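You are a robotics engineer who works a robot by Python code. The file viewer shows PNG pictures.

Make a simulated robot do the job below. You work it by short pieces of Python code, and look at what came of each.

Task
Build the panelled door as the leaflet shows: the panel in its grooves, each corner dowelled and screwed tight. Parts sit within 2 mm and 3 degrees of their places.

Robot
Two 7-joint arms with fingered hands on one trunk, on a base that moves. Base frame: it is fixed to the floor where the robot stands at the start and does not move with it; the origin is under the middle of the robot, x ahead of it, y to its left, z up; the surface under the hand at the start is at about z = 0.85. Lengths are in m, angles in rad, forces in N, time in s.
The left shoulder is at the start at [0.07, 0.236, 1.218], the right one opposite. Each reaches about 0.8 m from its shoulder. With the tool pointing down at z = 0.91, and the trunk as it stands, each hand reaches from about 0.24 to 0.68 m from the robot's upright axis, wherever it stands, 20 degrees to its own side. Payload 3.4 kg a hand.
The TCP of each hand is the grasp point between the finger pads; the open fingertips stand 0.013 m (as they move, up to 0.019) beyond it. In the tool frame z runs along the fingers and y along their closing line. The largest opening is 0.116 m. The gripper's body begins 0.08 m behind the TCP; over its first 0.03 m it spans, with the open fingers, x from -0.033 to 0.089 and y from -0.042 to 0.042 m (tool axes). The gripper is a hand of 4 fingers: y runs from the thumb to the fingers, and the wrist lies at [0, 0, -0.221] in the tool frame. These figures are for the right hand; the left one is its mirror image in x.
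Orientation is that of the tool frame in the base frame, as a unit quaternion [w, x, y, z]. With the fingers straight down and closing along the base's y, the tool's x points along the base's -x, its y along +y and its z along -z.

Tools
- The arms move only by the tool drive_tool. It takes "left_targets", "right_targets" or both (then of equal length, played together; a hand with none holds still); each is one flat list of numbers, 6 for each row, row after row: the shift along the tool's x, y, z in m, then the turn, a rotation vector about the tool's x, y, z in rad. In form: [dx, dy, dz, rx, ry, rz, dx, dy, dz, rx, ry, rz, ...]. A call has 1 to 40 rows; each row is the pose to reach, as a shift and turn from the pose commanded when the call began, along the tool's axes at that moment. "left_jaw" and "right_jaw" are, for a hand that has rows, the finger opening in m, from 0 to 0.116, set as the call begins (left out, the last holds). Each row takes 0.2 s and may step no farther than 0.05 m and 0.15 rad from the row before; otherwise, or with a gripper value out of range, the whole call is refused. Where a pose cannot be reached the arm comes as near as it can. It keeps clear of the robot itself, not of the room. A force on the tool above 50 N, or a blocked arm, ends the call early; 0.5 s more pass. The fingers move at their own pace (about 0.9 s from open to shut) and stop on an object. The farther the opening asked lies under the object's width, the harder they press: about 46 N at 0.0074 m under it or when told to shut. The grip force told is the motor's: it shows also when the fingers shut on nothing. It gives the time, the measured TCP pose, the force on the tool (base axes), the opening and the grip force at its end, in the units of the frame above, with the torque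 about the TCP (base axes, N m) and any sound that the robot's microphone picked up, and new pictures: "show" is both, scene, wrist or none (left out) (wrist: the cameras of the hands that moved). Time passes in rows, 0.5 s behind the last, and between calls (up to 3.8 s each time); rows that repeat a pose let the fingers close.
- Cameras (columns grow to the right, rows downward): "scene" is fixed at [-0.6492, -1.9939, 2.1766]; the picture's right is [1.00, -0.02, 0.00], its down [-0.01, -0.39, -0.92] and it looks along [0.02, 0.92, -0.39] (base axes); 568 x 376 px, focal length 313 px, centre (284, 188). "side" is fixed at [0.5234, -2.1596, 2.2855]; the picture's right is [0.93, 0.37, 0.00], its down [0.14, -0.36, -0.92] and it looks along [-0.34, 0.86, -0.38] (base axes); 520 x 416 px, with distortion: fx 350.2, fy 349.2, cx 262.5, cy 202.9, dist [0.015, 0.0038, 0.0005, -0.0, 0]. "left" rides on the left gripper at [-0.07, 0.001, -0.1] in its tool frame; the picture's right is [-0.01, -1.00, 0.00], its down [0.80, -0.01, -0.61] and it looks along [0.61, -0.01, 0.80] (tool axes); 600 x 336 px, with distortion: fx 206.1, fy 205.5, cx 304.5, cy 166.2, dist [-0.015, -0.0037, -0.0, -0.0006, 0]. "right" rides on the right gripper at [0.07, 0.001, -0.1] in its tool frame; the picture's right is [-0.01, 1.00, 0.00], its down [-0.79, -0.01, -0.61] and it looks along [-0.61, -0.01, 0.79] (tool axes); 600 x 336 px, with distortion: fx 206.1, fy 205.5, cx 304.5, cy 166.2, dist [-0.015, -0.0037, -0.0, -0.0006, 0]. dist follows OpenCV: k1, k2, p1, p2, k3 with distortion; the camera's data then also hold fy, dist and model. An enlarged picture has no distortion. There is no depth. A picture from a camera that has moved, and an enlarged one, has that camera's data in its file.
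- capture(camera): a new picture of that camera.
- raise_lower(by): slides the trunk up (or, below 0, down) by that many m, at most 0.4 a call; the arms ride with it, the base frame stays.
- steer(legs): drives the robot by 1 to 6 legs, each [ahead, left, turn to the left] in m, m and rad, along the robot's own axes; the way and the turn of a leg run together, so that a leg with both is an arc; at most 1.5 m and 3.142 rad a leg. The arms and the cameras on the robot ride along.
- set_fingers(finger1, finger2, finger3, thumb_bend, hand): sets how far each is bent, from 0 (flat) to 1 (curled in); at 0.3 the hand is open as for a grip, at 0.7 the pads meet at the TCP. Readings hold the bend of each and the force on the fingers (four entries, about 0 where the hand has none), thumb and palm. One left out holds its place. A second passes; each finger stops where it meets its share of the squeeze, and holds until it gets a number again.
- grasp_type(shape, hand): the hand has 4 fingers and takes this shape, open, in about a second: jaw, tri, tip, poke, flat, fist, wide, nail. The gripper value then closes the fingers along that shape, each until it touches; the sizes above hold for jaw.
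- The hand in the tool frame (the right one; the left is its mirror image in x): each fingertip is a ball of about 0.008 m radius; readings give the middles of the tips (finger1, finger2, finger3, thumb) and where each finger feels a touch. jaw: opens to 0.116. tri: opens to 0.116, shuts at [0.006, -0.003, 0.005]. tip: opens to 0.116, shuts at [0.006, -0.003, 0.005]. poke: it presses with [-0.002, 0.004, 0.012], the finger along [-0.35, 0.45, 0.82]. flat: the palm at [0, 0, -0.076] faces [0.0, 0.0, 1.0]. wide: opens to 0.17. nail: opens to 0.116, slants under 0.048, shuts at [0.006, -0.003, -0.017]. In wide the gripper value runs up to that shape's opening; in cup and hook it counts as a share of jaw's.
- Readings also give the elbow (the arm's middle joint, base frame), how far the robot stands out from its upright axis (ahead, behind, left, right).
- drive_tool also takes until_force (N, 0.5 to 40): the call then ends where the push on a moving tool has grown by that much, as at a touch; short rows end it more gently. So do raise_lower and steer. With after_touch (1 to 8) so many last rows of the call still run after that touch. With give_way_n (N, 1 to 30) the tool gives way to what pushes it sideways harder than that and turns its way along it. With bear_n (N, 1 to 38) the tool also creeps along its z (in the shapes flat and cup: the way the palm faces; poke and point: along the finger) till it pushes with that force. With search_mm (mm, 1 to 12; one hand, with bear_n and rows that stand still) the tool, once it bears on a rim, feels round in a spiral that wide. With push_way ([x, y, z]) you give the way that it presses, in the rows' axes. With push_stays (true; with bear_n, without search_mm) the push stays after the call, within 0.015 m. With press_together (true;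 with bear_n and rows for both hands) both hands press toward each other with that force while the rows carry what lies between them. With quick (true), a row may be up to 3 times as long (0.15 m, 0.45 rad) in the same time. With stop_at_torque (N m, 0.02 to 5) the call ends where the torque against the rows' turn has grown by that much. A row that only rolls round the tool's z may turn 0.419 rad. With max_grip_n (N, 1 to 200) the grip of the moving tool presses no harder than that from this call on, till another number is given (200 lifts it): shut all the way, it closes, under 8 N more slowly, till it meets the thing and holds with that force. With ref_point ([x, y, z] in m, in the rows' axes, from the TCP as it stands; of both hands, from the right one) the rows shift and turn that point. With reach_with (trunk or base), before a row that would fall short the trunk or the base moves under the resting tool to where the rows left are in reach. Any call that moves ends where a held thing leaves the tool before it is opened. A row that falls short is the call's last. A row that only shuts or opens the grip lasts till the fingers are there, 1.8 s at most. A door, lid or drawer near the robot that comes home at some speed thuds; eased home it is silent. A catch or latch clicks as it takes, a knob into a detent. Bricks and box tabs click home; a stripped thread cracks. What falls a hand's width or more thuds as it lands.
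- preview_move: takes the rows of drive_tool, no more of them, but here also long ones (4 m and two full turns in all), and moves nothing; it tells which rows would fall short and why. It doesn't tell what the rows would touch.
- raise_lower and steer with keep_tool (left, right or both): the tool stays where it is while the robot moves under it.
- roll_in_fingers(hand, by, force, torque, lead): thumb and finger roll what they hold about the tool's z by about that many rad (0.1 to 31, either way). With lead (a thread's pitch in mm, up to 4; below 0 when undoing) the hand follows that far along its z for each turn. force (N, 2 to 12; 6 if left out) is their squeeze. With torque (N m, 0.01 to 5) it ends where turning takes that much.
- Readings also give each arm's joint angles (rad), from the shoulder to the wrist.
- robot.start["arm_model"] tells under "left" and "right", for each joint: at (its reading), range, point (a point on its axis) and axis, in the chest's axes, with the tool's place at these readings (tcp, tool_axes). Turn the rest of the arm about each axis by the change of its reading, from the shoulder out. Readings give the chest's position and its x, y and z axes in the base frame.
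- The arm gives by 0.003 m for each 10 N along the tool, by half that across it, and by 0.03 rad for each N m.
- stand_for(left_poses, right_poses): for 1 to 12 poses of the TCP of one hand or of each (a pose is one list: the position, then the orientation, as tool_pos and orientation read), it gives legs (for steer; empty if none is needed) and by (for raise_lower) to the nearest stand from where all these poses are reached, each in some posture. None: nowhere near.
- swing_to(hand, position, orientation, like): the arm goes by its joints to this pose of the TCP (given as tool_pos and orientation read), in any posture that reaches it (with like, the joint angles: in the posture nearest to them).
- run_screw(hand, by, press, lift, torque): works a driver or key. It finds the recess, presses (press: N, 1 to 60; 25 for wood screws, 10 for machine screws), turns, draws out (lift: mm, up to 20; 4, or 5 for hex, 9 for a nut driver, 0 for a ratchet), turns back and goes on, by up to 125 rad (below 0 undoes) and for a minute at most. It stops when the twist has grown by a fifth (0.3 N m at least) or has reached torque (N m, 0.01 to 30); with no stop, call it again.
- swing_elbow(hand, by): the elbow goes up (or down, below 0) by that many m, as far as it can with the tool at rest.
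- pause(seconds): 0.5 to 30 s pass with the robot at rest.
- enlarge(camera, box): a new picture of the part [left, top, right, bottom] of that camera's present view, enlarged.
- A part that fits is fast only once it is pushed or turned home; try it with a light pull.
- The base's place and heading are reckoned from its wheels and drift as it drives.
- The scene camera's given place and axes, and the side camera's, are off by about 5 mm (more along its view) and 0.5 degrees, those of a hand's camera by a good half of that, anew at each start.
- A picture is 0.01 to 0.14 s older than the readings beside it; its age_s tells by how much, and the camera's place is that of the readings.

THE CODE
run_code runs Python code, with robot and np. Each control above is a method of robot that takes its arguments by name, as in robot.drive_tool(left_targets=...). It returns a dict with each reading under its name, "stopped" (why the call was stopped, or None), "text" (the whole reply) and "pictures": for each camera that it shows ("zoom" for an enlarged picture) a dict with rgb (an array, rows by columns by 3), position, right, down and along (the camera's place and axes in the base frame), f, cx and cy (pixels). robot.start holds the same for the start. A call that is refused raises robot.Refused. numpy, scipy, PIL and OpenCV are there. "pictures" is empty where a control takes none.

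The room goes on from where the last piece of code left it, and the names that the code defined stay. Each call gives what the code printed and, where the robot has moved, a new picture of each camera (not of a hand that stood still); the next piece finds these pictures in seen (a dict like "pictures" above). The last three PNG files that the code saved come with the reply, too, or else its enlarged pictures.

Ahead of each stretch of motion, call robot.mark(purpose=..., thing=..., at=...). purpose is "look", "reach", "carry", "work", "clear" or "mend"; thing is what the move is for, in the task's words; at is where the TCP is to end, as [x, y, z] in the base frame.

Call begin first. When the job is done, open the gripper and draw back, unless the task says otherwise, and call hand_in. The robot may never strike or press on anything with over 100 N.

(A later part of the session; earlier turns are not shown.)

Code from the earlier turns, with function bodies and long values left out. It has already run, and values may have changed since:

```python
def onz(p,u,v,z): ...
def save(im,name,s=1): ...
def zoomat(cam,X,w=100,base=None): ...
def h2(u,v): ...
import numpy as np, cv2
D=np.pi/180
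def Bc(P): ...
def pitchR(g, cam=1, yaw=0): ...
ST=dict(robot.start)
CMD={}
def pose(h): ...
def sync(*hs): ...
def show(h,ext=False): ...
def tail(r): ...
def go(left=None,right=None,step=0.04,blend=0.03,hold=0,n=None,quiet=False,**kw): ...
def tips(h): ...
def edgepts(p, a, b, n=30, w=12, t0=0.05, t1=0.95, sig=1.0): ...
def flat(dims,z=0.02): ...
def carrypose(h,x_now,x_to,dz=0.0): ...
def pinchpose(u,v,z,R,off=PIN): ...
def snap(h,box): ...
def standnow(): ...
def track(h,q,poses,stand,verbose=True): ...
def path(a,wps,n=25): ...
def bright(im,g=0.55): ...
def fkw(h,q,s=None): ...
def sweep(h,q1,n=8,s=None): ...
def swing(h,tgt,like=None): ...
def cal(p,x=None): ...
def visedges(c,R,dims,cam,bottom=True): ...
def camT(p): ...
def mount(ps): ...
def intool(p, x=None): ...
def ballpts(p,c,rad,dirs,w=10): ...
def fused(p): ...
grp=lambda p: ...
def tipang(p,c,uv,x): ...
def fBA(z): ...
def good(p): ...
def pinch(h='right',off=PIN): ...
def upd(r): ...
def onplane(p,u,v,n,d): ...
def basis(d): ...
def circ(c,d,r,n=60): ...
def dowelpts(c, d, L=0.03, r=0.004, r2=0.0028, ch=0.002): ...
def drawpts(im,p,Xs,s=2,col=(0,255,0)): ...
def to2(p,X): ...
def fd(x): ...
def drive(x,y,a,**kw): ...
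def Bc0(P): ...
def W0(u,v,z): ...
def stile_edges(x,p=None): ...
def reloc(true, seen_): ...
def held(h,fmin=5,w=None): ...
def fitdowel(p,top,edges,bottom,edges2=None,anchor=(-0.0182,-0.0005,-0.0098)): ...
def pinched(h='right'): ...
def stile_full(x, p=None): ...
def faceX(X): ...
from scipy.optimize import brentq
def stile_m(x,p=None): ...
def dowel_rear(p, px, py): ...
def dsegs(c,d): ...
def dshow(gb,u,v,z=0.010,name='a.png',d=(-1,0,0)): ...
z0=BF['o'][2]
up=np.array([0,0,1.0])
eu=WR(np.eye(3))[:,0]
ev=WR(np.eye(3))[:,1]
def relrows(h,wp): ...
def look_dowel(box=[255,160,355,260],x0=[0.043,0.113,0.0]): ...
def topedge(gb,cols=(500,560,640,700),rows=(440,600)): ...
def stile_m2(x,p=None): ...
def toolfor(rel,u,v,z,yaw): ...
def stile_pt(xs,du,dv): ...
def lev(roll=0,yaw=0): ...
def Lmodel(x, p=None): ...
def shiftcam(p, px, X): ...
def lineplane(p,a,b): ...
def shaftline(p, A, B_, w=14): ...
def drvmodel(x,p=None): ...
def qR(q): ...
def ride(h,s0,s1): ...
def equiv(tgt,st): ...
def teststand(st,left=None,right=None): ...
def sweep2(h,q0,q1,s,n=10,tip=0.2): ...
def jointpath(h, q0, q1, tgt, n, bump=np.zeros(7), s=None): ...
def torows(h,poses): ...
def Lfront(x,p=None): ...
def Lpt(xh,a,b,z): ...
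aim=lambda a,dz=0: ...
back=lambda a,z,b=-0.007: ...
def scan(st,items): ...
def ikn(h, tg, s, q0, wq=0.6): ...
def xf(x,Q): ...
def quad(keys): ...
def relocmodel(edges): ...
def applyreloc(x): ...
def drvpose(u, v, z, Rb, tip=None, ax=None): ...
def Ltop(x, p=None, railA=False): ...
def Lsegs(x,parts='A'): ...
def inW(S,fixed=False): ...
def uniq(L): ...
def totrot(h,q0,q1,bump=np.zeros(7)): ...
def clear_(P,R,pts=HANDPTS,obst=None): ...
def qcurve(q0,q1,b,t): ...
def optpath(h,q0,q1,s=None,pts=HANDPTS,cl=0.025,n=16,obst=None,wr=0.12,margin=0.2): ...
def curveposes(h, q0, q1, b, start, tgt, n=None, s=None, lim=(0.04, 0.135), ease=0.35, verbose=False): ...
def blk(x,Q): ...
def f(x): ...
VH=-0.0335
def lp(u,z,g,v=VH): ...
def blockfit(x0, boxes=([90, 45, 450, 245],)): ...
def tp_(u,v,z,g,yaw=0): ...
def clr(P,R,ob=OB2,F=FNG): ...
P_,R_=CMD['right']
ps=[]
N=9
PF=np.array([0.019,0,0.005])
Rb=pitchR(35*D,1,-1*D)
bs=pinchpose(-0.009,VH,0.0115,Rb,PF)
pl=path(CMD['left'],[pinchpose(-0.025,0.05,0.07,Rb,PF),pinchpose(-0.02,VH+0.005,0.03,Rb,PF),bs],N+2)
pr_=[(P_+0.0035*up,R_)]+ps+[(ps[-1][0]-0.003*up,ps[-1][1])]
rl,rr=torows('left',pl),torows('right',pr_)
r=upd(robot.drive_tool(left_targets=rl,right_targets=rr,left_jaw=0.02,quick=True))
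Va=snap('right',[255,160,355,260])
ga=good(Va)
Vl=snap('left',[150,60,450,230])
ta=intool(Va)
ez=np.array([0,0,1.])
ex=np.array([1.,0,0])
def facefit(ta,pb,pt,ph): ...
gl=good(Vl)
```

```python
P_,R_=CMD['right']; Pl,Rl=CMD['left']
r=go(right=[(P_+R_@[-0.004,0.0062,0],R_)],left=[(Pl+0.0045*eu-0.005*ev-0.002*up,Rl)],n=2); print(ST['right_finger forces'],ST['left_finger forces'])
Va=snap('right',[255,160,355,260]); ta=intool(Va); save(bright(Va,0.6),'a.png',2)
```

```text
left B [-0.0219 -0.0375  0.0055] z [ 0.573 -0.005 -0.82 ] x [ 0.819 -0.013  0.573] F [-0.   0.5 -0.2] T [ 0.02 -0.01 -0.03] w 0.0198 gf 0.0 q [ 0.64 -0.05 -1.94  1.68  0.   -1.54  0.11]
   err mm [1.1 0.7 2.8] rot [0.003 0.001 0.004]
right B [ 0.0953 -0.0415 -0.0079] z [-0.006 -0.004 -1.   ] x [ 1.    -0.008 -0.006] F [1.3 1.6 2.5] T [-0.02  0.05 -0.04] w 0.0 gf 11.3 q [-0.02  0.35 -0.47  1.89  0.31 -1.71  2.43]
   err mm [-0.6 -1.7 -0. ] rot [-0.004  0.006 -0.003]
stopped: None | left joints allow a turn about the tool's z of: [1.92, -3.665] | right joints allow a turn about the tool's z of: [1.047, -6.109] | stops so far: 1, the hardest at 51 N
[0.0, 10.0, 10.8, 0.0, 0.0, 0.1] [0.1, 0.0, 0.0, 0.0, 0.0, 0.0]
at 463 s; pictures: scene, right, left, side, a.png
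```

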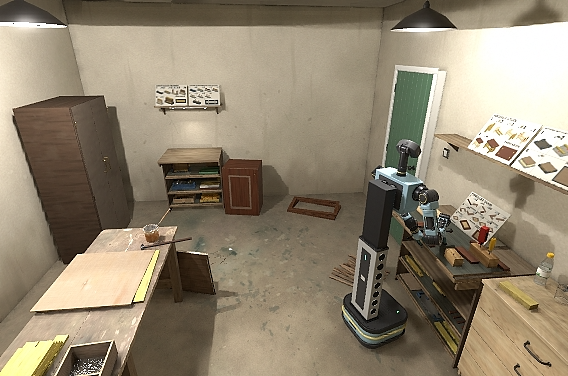

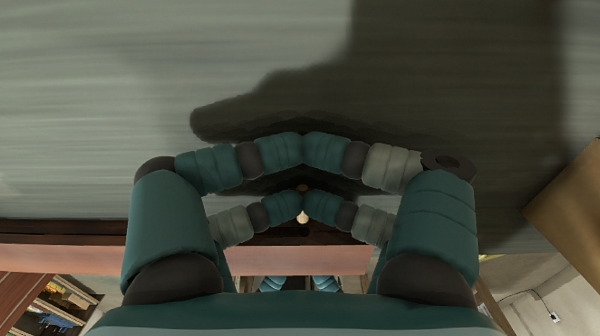

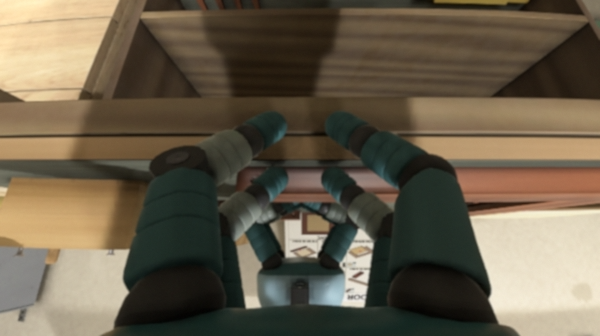

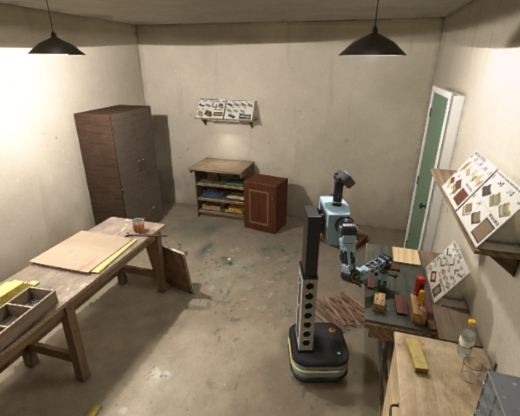

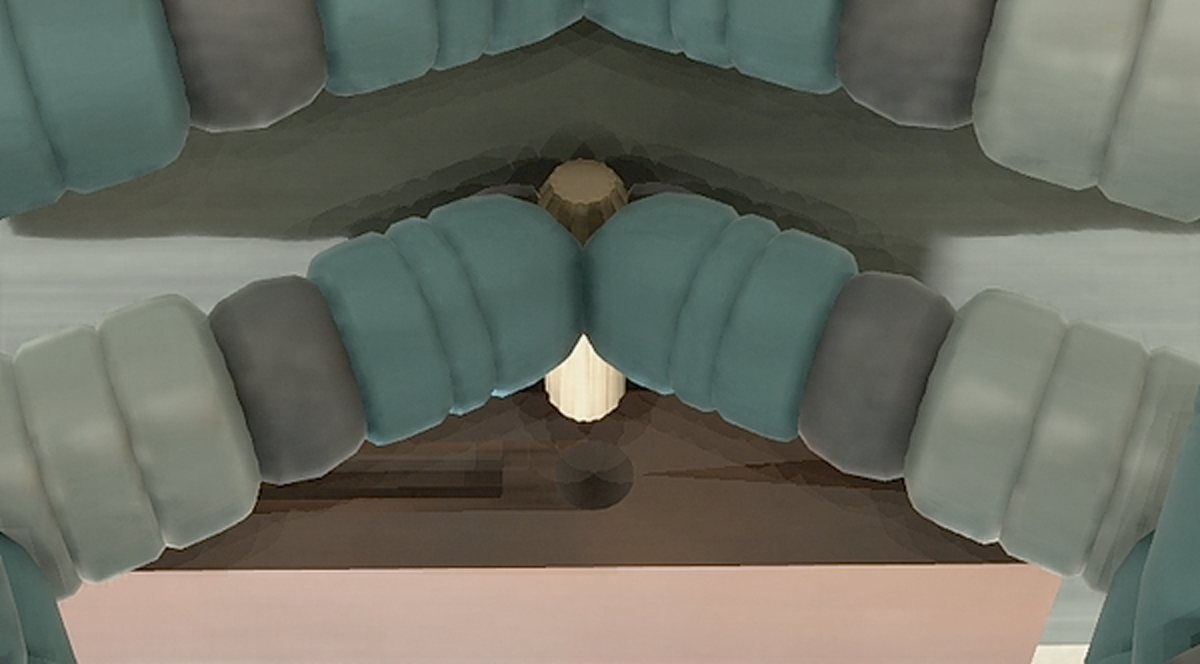

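```python
P_,R_=CMD['right']; dy=0.0005
wp=[(0,dy,-0.004),(-0.0005,dy,-0.007),(-0.0025,dy,-0.007),(-0.0055,dy,-0.007),(-0.009,dy,-0.007),(-0.013,dy,-0.007),(-0.017,dy,-0.007)]
robot.mark(purpose='work',thing='second dowel into the stile',at=list(P_+R_@wp[-1]))
r=upd(robot.drive_tool(right_targets=[float(x) for w in wp for x in list(w)+[0,0,0]])); CMD['right']=(P_+R_@wp[-1],R_); show('right',1); show('left',1); print(r['stopped'],tail(r),ST.get('right_touch'))
Va=snap('right',[255,150,355,250]); ta=intool(Va); save(bright(Va,0.6),'a.png',2); save(zoomat('side',W0(0.06,-0.04,0.01),30),'b.png',2)
```

```text
right B [ 0.079  -0.0406 -0.0017] z [-0.004 -0.004 -1.   ] x [ 1.    -0.006 -0.004] F [ 4.7  0.7 -0.7] T [ 0.01  0.08 -0.03] w 0.0 gf 10.7 q [-0.06  0.36 -0.48  1.96  0.29 -1.73  2.45]
   tips [[0.0189, 0.0056, -0.0181], [-0.0184, 0.007, -0.0182], [-0.0185, -0.0073, -0.0171], [0.0197, -0.0053, -0.0184]] bend [0.77, 0.76, 0.76, 0.55] ff [0.0, 9.3, 8.8, 0.0, 0.1, 0.0]
left B [-0.0243 -0.0364  0.0052] z [ 0.573 -0.009 -0.82 ] x [ 0.82  -0.014  0.573] F [-3.8 -0.2 -0.2] T [ 0.01 -0.01 -0.16] w 0.0201 gf 0.1 q [ 0.64 -0.05 -1.95  1.68  0.   -1.54  0.11]
   tips [[-0.0191, 0.0181, 0.0048], [0.019, 0.0181, 0.0055], [0.0191, -0.0179, 0.0051], [-0.0195, -0.0178, 0.0044]] bend [0.63, 0.63, 0.63, 0.63] ff [0.0, 4.1, 0.0, 0.0, 0.0, 0.0]
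None right joints allow a turn about the tool's z of: [1.047, -6.283] | stops so far: 1, the hardest at 51 N [None, [-0.0161, 0.0042, -0.0098], [-0.0176, -0.0043, -0.01], None]
at 465 s; pictures: scene, right, side, a.png, b.png
```

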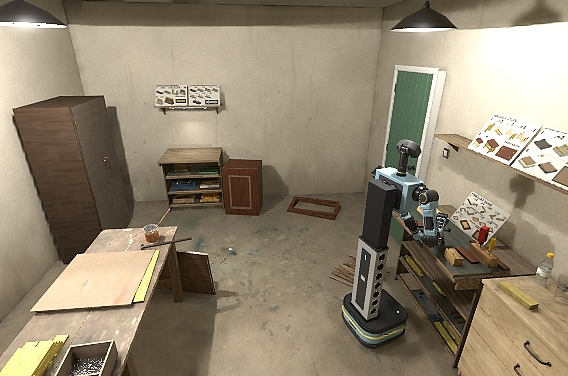

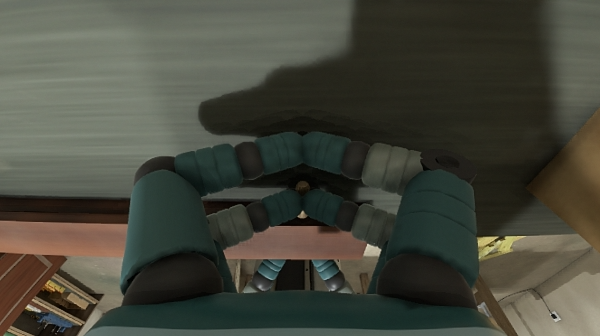

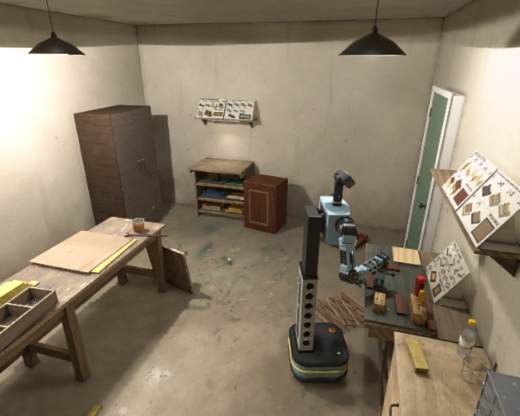

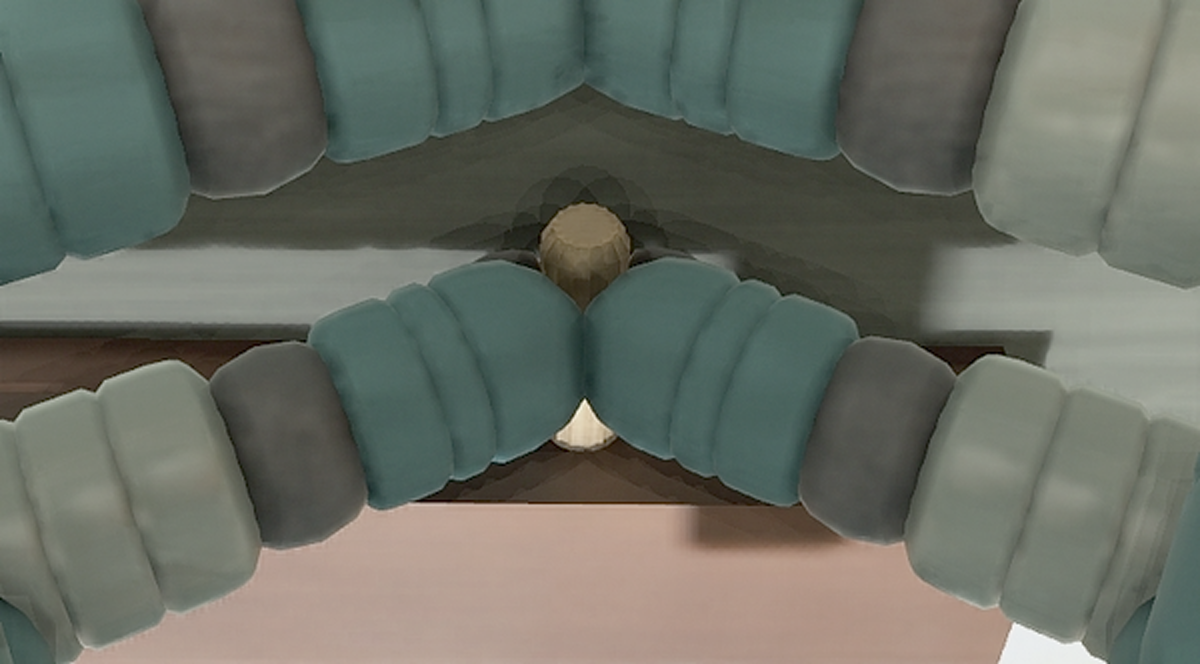

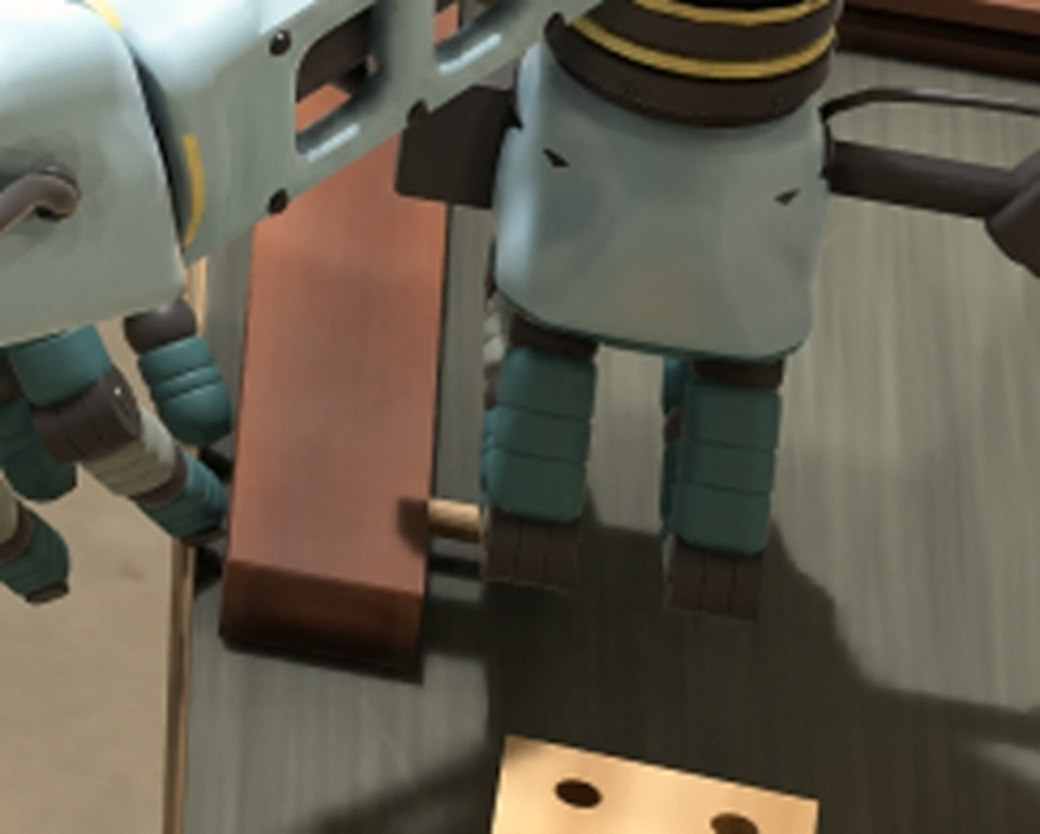

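```python
fa=onplane(ta,*h2(585,503),ez,-0.0217); fb=onplane(ta,*h2(980,347),ez,-0.0017); re=onplane(ta,*h2(585,225),ez,-0.0117); print(fa,fb,re,'depth',fa[0]-(re[0]-0.030))
P_,R_=CMD['right']
room=-0.029-fa[0]; d=min(0.006,room); print(room)
r=go(right=[(P_+R_@[-d,0,0],R_)],n=2); show('left',1); print(ST['right_finger forces'])
Va=snap('right',[255,150,355,250]); ta=intool(Va); save(bright(Va,0.6),'a.png',2)
```

```text
[-0.035  -0.0001 -0.0217] [-0.0358  0.0413 -0.0017] [-0.0091  0.0001 -0.0117] depth 0.004073400521439674
0.006031966044102537
right B [ 0.073  -0.0426  0.0006] z [-0.004 -0.004 -1.   ] x [ 1.    -0.008 -0.004] F [6.7 0.3 2. ] T [ 0.02  0.14 -0.07] w 0.0 gf 10.9 q [-0.08  0.36 -0.48  1.98  0.28 -1.74  2.46]
   err mm [ 0.  -2.5  1.5] rot [-0.004  0.004 -0.003]
stopped: None | right joints allow a turn about the tool's z of: [1.047, -6.283] | stops so far: 1, the hardest at 51 N
left B [-0.0245 -0.0362  0.005 ] z [ 0.571 -0.01  -0.821] x [ 0.821 -0.015  0.571] F [-6.   0.  -0.5] T [-0.03 -0.02 -0.09] w 0.0201 gf 0.0 q [ 0.64 -0.05 -1.95  1.68  0.   -1.54  0.11]
   tips [[-0.0191, 0.0181, 0.0048], [0.0188, 0.0176, 0.0029], [0.0191, -0.0179, 0.0051], [-0.0195, -0.0178, 0.0044]] bend [0.63, 0.64, 0.63, 0.63] ff [0.1, 5.5, 0.1, 0.1, 0.1, 0.1]
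[0.0, 9.2, 9.3, 0.1, 0.0, 0.1]
at 466 s; pictures: scene, right, side, a.png
```

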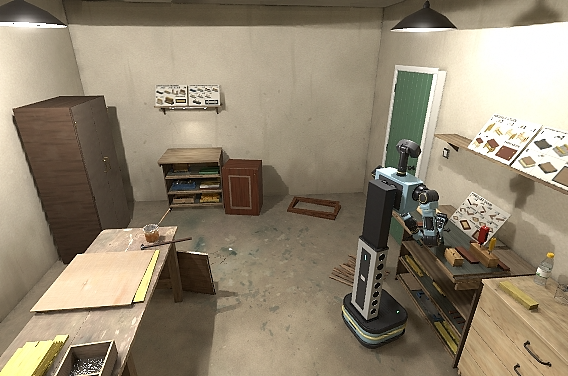

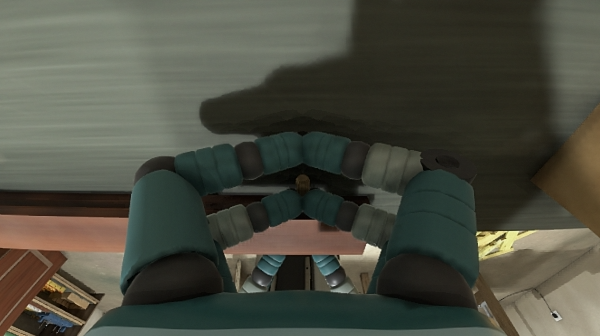

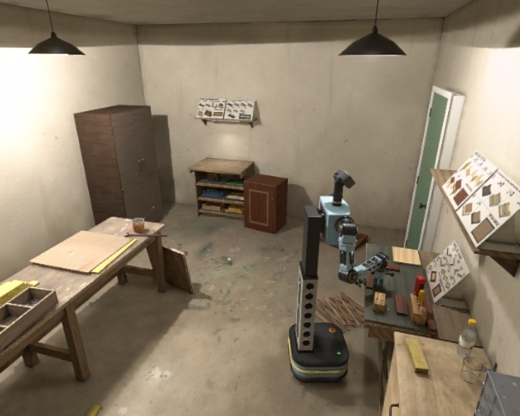

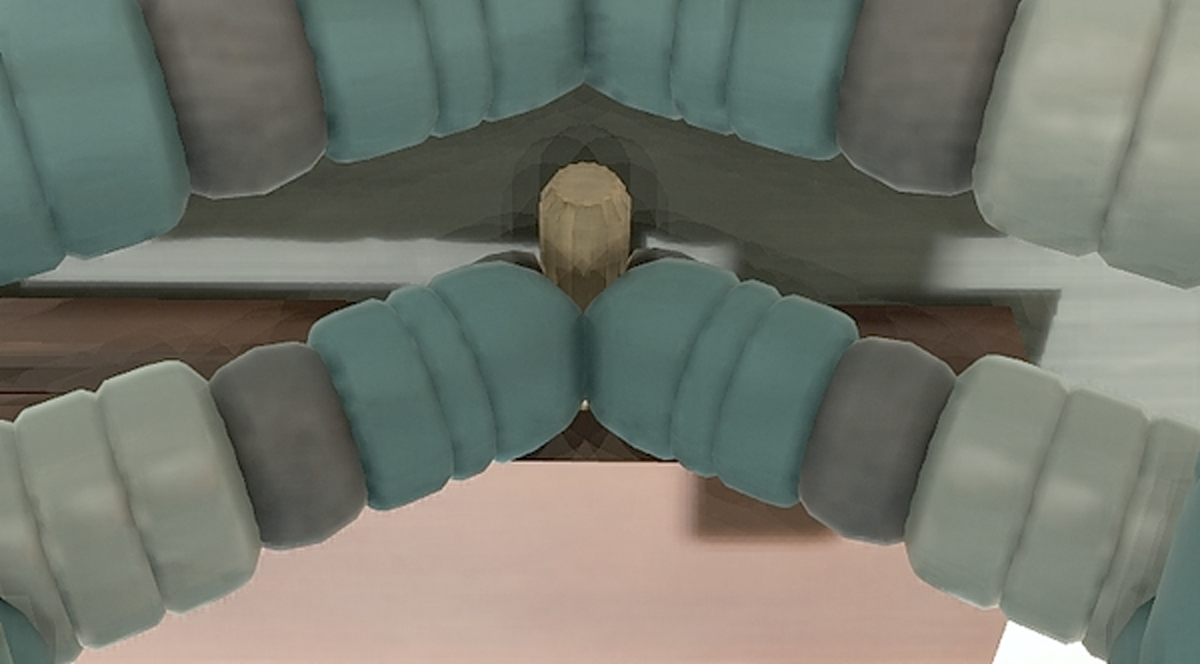

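```python
fa=onplane(ta,*h2(585,461),ez,-0.0217); re=onplane(ta,*h2(585,183),ez,-0.0117); print(fa,re,'depth',fa[0]-(re[0]-0.030))
P_,R_=CMD['right']; back=re[0]+0.019+0.0145; print(back)
wp=[(0.001,0,0),(0.003,0,0),(0.012,0,0.001),(0.022,0,0.003),(back,0,0.0052)]
robot.mark(purpose='reach',thing='rear end of the second dowel',at=list(P_+R_@wp[-1]))
r=upd(robot.drive_tool(right_targets=[float(x) for w in wp for x in list(w)+[0,0,0]],right_jaw=0.02)); CMD['right']=(P_+R_@wp[-1],R_); show('right',1); print(r['stopped'])
Va=snap('right',[255,150,355,250]); ta=intool(Va); save(bright(Va,0.6),'a.png',2); save(zoomat('side',W0(0.06,-0.04,0.01),30),'b.png',2)
```

```text
[-0.0289 -0.0001 -0.0217] [-0.0043  0.0001 -0.0117] depth 0.005403149963810874
0.02924122473253407
right B [ 0.101  -0.0412 -0.0068] z [-0.006 -0.004 -1.   ] x [ 1.    -0.004 -0.006] F [0.5 0.7 0.2] T [-0.02  0.02  0.  ] w 0.0198 gf 0.1 q [ 0.    0.36 -0.47  1.88  0.32 -1.71  2.43]
   tips [[0.0193, 0.0173, -0.0173], [-0.0187, 0.0182, -0.0167], [-0.019, -0.0175, -0.0168], [0.019, -0.018, -0.0167]] bend [0.68, 0.68, 0.68, 0.48] ff [0.0, 0.1, 0.1, 0.0, 0.0, 0.0]
None
at 468 s; pictures: scene, right, side, a.png, b.png
```

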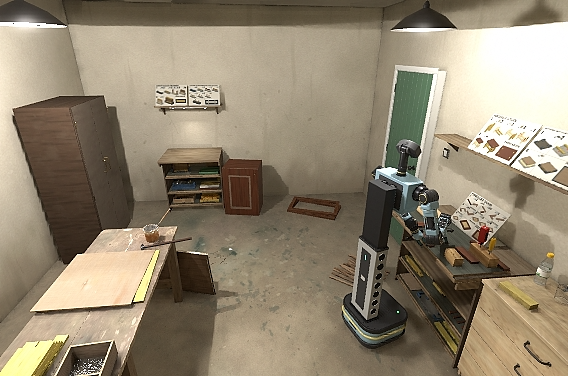

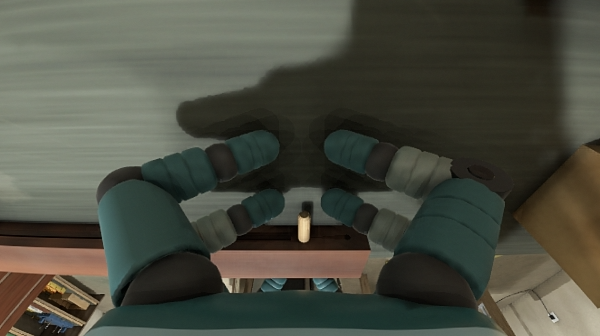

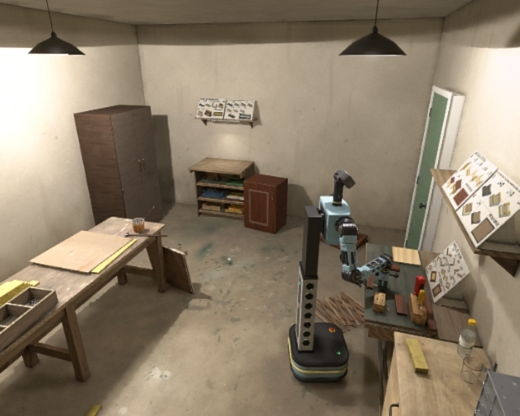

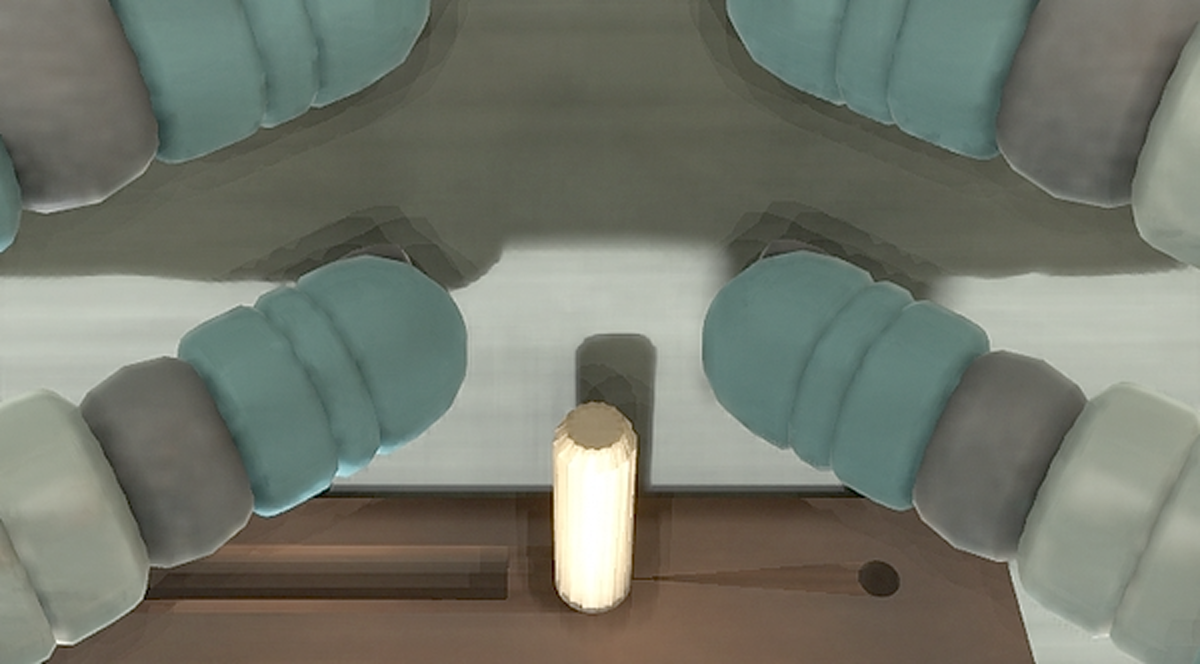

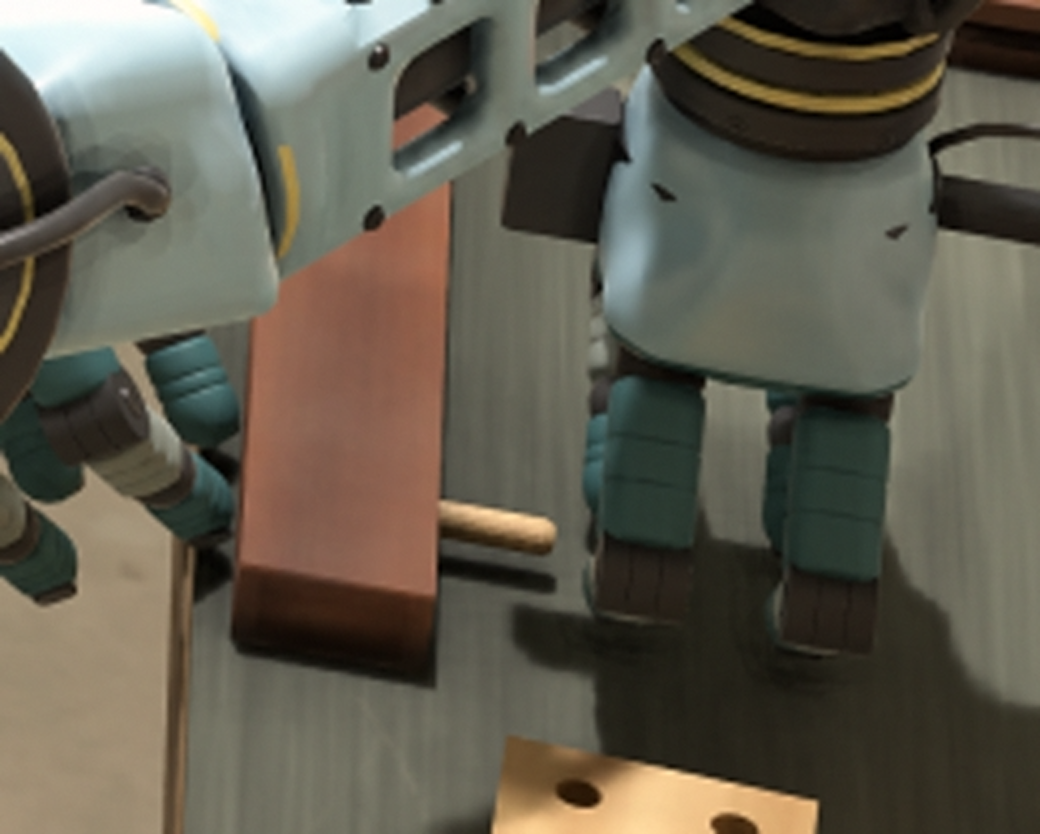

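```python
re=onplane(ta,*h2(596,425),ez,-0.016); print(re,'face',onplane(ta,*h2(596,497),ez,-0.007))
P_,R_=CMD['right']
r=go(right=[(P_+R_@[0,re[1],0.0012],R_)],n=1,hold=2,right_jaw=0.0,max_grip_n=200); show('right',1)
assert ST['right_grip_width']<0.002 and abs(Bc(pose('right')[0])[2]+0.008)<0.003
P_,R_=CMD['right']
robot.mark(purpose='work',thing='press the second dowel home',at=list(P_-0.028*eu))
rows=[[-0.003*(i+1),0,0,0,0,0] for i in range(12)]
r=upd(robot.drive_tool(right_targets=[float(x) for w in rows for x in w],until_force=36)); sync('right'); show('right',1); show('left',1); print(r['stopped'],ST.get('right_touch'),ST.get('left_touch'),tail(r))
Va=snap('right',[255,150,355,250]); ta=intool(Va); save(bright(Va,0.6),'a.png',2); save(zoomat('side',W0(0.06,-0.04,0.01),30),'b.png',2)
```

```text
[-0.0308  0.0009 -0.016 ] face [-0.054   0.0008 -0.007 ]
right B [ 0.1023 -0.0417 -0.0085] z [-0.006 -0.004 -1.   ] x [ 1.    -0.004 -0.006] F [-0.9  0.2  0.2] T [0.01 0.01 0.02] w 0.0001 gf 45.8 q [ 0.    0.36 -0.47  1.87  0.32 -1.71  2.42]
   err mm [ 0.1 -0.5 -1.2] rot [-0.004  0.006  0.001]
stopped: None | right joints allow a turn about the tool's z of: [1.047, -6.109] | stops so far: 1, the hardest at 51 N
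right B [ 0.1023 -0.0417 -0.0085] z [-0.006 -0.004 -1.   ] x [ 1.    -0.004 -0.006] F [-0.9  0.2  0.2] T [0.01 0.01 0.02] w 0.0001 gf 45.8 q [ 0.    0.36 -0.47  1.87  0.32 -1.71  2.42]
   tips [[0.0188, 0.0064, -0.0179], [-0.0192, 0.0047, -0.0186], [-0.0193, -0.006, -0.0191], [0.0199, -0.0052, -0.0188]] bend [0.77, 0.77, 0.77, 0.55] ff [0.1, 0.0, 0.0, 0.1, 0.0, 0.1]
right B [ 0.0746 -0.0424 -0.0058] z [-0.006 -0.002 -1.   ] x [ 1.    -0.006 -0.006] F [25.6 -0.9  6.2] T [0.02 0.5  0.04] w 0.0001 gf 45.6 q [-0.08  0.37 -0.48  1.96  0.29 -1.72  2.46]
   tips [[0.0186, 0.0038, -0.0192], [-0.019, 0.0036, -0.0187], [-0.0196, -0.0052, -0.0194], [0.0183, -0.0036, -0.02]] bend [0.77, 0.78, 0.77, 0.56] ff [0.0, 0.0, 0.0, 0.0, 0.0, 0.0]
left B [-0.032  -0.0371  0.0055] z [ 0.564 -0.015 -0.826] x [ 0.826 -0.02   0.564] F [-23.4   1.2  -0.3] T [-0.06 -0.01 -0.27] w 0.0201 gf 0.0 q [ 0.64 -0.05 -1.96  1.7   0.   -1.55  0.11]
   tips [[-0.0191, 0.0181, 0.0048], [0.0193, 0.0156, 0.0038], [0.0186, -0.0188, 0.0055], [-0.0195, -0.0178, 0.0044]] bend [0.63, 0.65, 0.63, 0.63] ff [0.0, 20.7, 3.0, 0.0, 0.1, 0.0]
None None [None, [0.0228, 0.0167, 0.0125], [0.0231, -0.0196, 0.0143], None] right joints allow a turn about the tool's z of: [1.047, -6.283] | stops so far: 1, the hardest at 51 N
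at 473 s; pictures: scene, right, left, side, a.png, b.png
```

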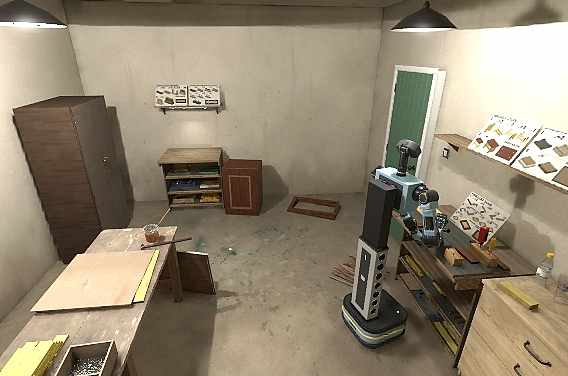

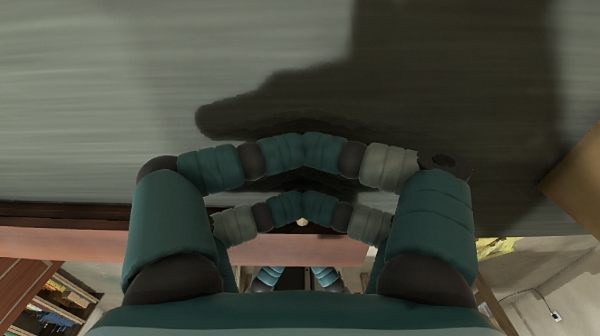

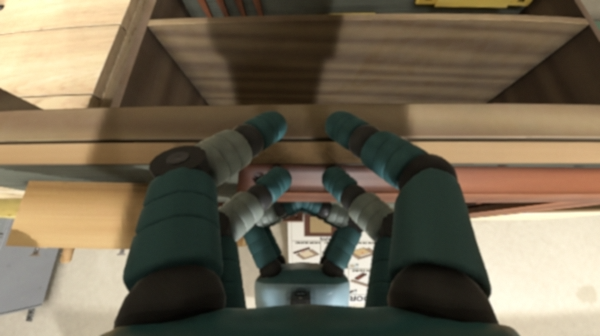

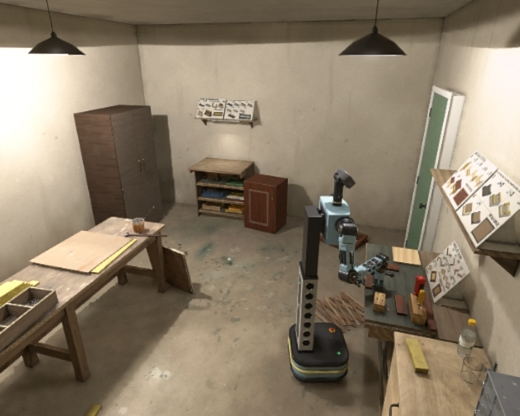

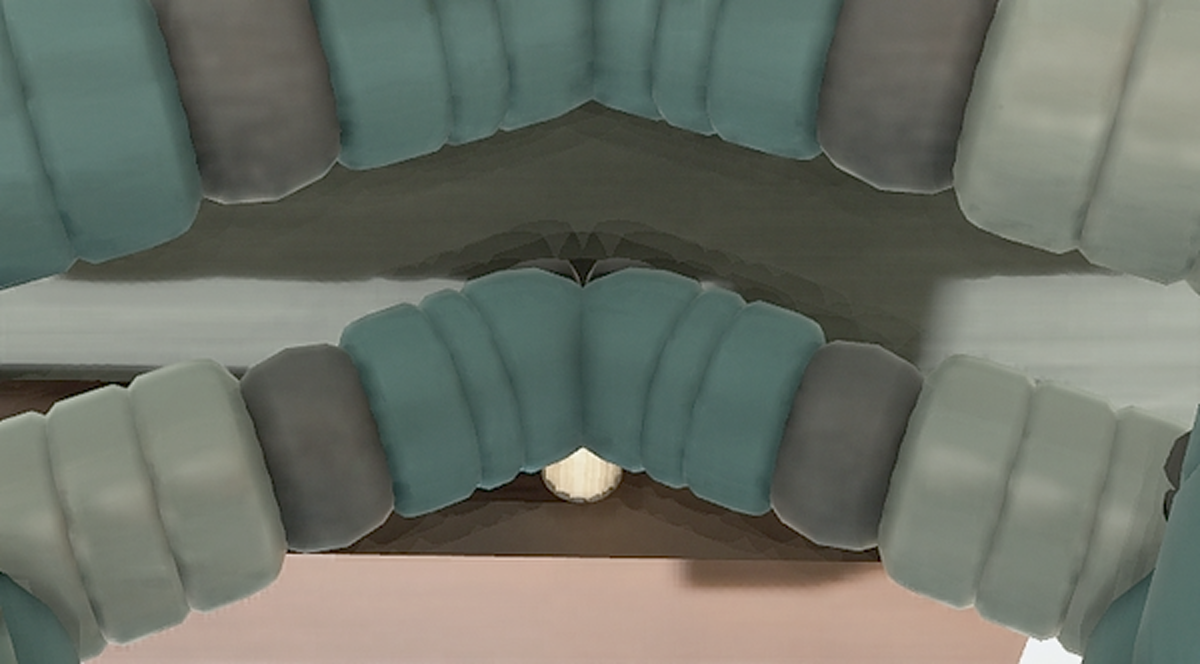

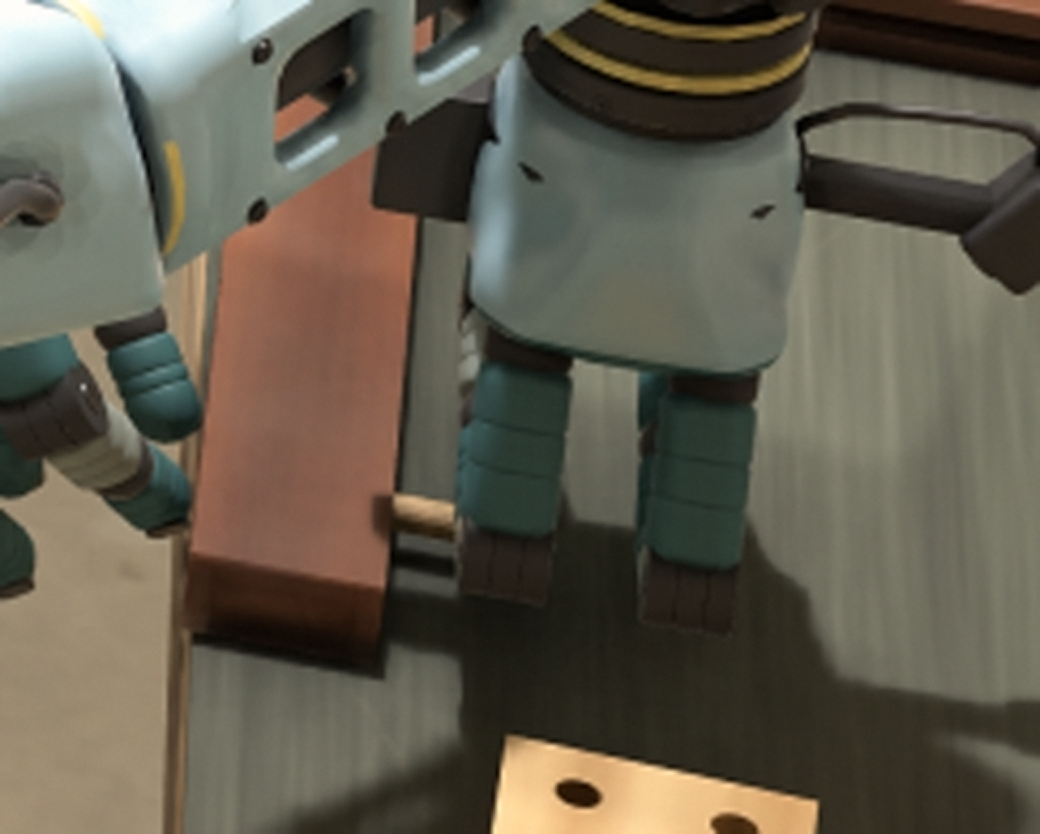

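```python
rows=[[-0.002*(i+1),0,0.0001*(i+1),0,0,0] for i in range(7)]
r=upd(robot.drive_tool(right_targets=[float(x) for w in rows for x in w],until_force=11.5)); sync('right'); show('right',1); show('left',1); print(r['stopped'])
Va=snap('right',[255,150,355,250]); ta=intool(Va); save(bright(Va,0.6),'a.png',2); save(zoomat('side',W0(0.06,-0.04,0.01),30),'b.png',2)
```

```text
right B [ 0.0675 -0.045  -0.0035] z [-0.006 -0.002 -1.   ] x [ 1.    -0.006 -0.006] F [ 2.9 -1.7  2.6] T [0.03 0.09 0.06] w 0.0001 gf 4.9 q [-0.1   0.37 -0.48  1.99  0.28 -1.72  2.46]
   tips [[0.019, 0.0054, -0.0167], [-0.0186, 0.0049, -0.0185], [-0.0183, -0.0055, -0.0183], [0.0187, -0.0053, -0.0172]] bend [0.76, 0.77, 0.77, 0.56] ff [0.0, 7.9, 4.9, 0.1, 0.1, 0.0]
left B [-0.0363 -0.0386  0.0054] z [ 0.562 -0.018 -0.827] x [ 0.827 -0.024  0.562] F [-3.1  2.1 -0.3] T [ 0.02 -0.03 -0.05] w 0.0201 gf 0.0 q [ 0.63 -0.04 -1.96  1.7  -0.   -1.55  0.11]
   tips [[-0.0191, 0.0181, 0.0048], [0.0184, 0.0224, 0.0069], [0.0191, -0.0182, 0.0055], [-0.0195, -0.0178, 0.0044]] bend [0.63, 0.59, 0.63, 0.63] ff [0.0, 2.7, 0.1, 0.0, 0.0, 0.0]
stopped in row 7 (right hand): the force on the tool changed by as much as was asked; the commanded pose now lies on the row's line, as far along as the tool got
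at 475 s; pictures: scene, right, left, side, a.png, b.png
```

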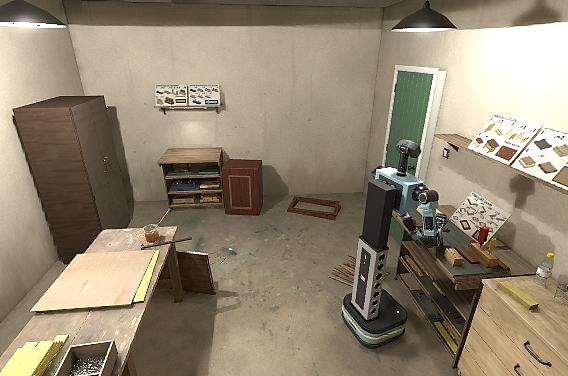

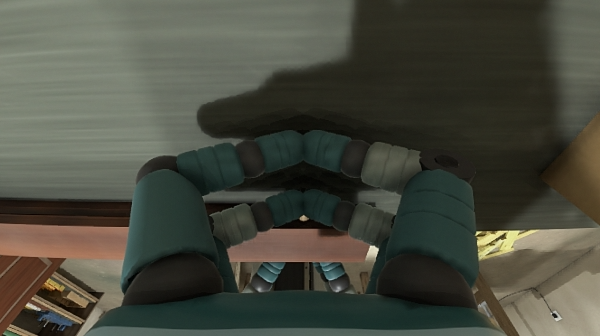

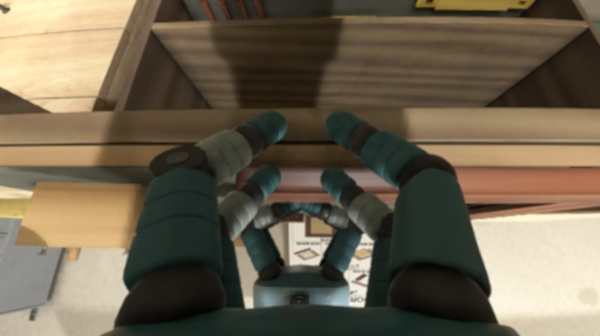

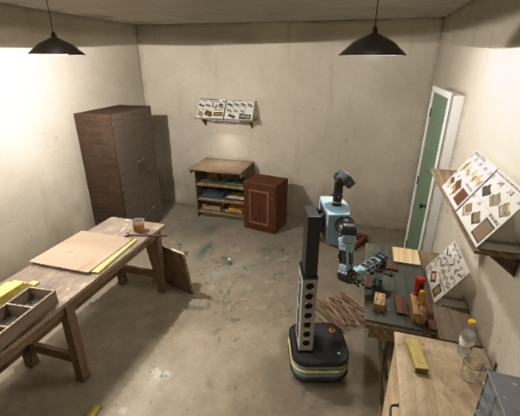

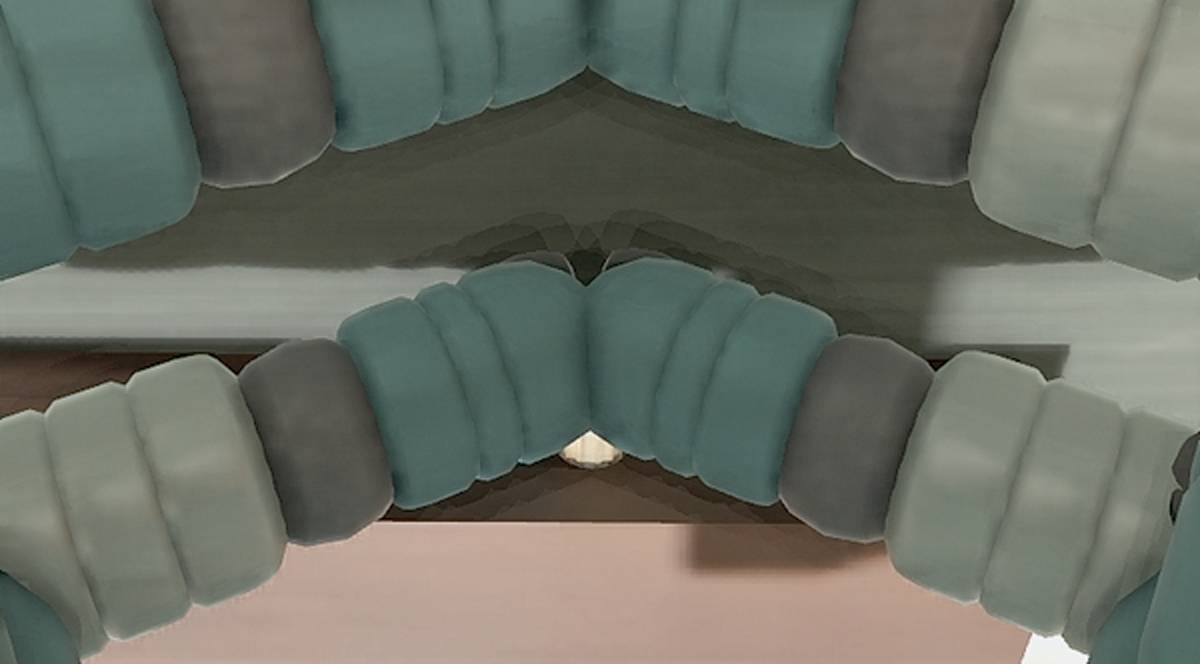

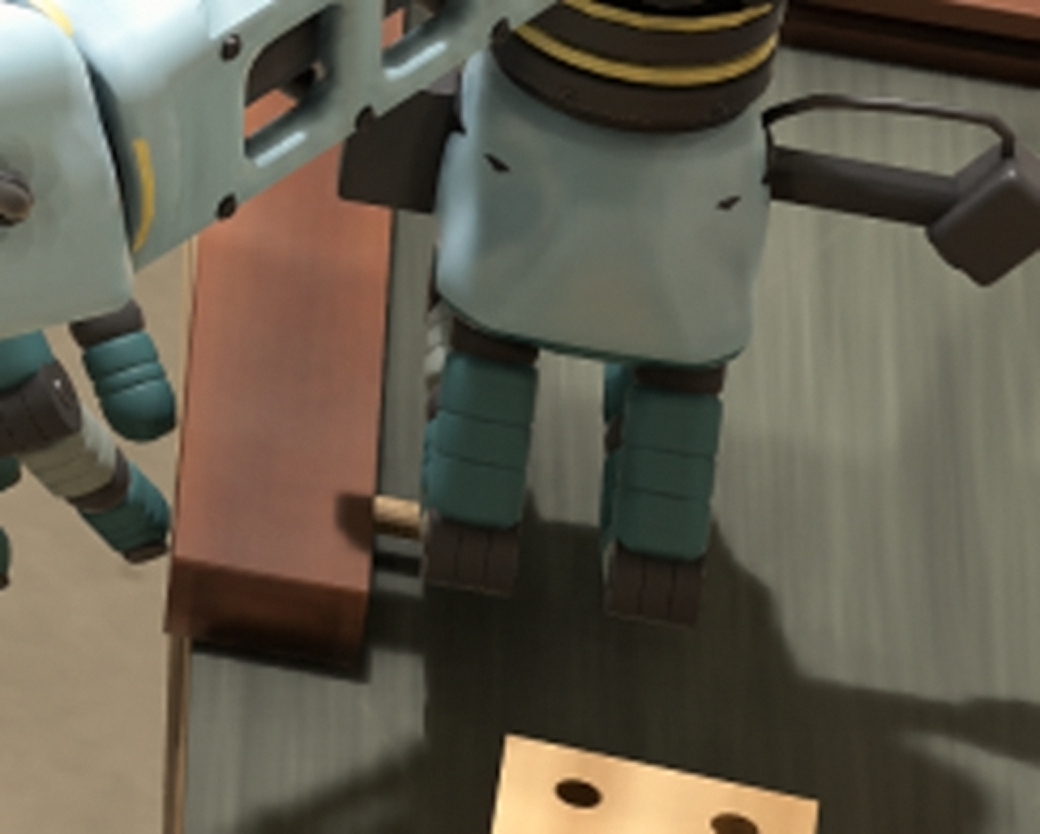

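```python
sync(); P_,R_=CMD['right']; Pl,Rl=CMD['left']
robot.mark(purpose='clear',thing='second dowel',at=list(P_+0.06*eu+0.02*up))
Rb=pitchR(35*D,1,0)
pr_=[(P_+R_@w,R_) for w in([0.008,0,0],[0.022,0,-0.002],[0.04,0,-0.008],[0.055,0,-0.015],[0.062,0,-0.02])]
pl=path(CMD['left'],[pinchpose(-0.0005,-0.041,0.012,Rb,PF)],4); pl=[CMD['left']]+pl
r=upd(robot.drive_tool(left_targets=torows('left',pl),right_targets=torows('right',pr_),left_jaw=0.024)); CMD['left']=pl[-1]; CMD['right']=pr_[-1]; print(r['stopped']); show('right',1); show('left',1)
Va=snap('right',[255,170,375,250]); ta=intool(Va); ga=good(Va); save(bright(Va,0.6),'a.png',2); save(zoomat('side',W0(0.06,-0.04,0.01),30),'b.png',2)
```

```text
left max step 0.004 0.008
right max step 0.019 0.0
None
right B [ 0.13   -0.044   0.0155] z [-0.004  0.    -1.   ] x [ 1.    -0.006 -0.004] F [ 0.2 -0.   0.2] T [-0.01  0.04 -0.04] w 0.0001 gf 15.4 q [ 0.08  0.34 -0.42  1.86  0.35 -1.78  2.38]
   tips [[0.0184, 0.0064, -0.018], [-0.0195, 0.0041, -0.0197], [-0.0192, -0.0037, -0.019], [0.0193, -0.0051, -0.0183]] bend [0.76, 0.78, 0.78, 0.56] ff [0.1, 0.1, 0.0, 0.0, 0.0, 0.0]
left B [-0.0186 -0.0403  0.0042] z [ 0.575 -0.    -0.818] x [0.818 0.003 0.575] F [ 0.   0.2 -0.4] T [ 0.01 -0.01  0.  ] w 0.024 gf 0.2 q [ 0.63 -0.07 -1.93  1.65  0.   -1.53  0.11]
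   tips [[-0.0188, 0.0194, 0.0053], [0.0187, 0.0201, 0.0053], [0.0188, -0.0203, 0.0043], [-0.0183, -0.0202, 0.0055]] bend [0.62, 0.62, 0.62, 0.61] ff [0.1, 0.1, 0.3, 0.1, 0.0, 0.0]
at 476 s; pictures: scene, right, left, side, a.png, b.png
```

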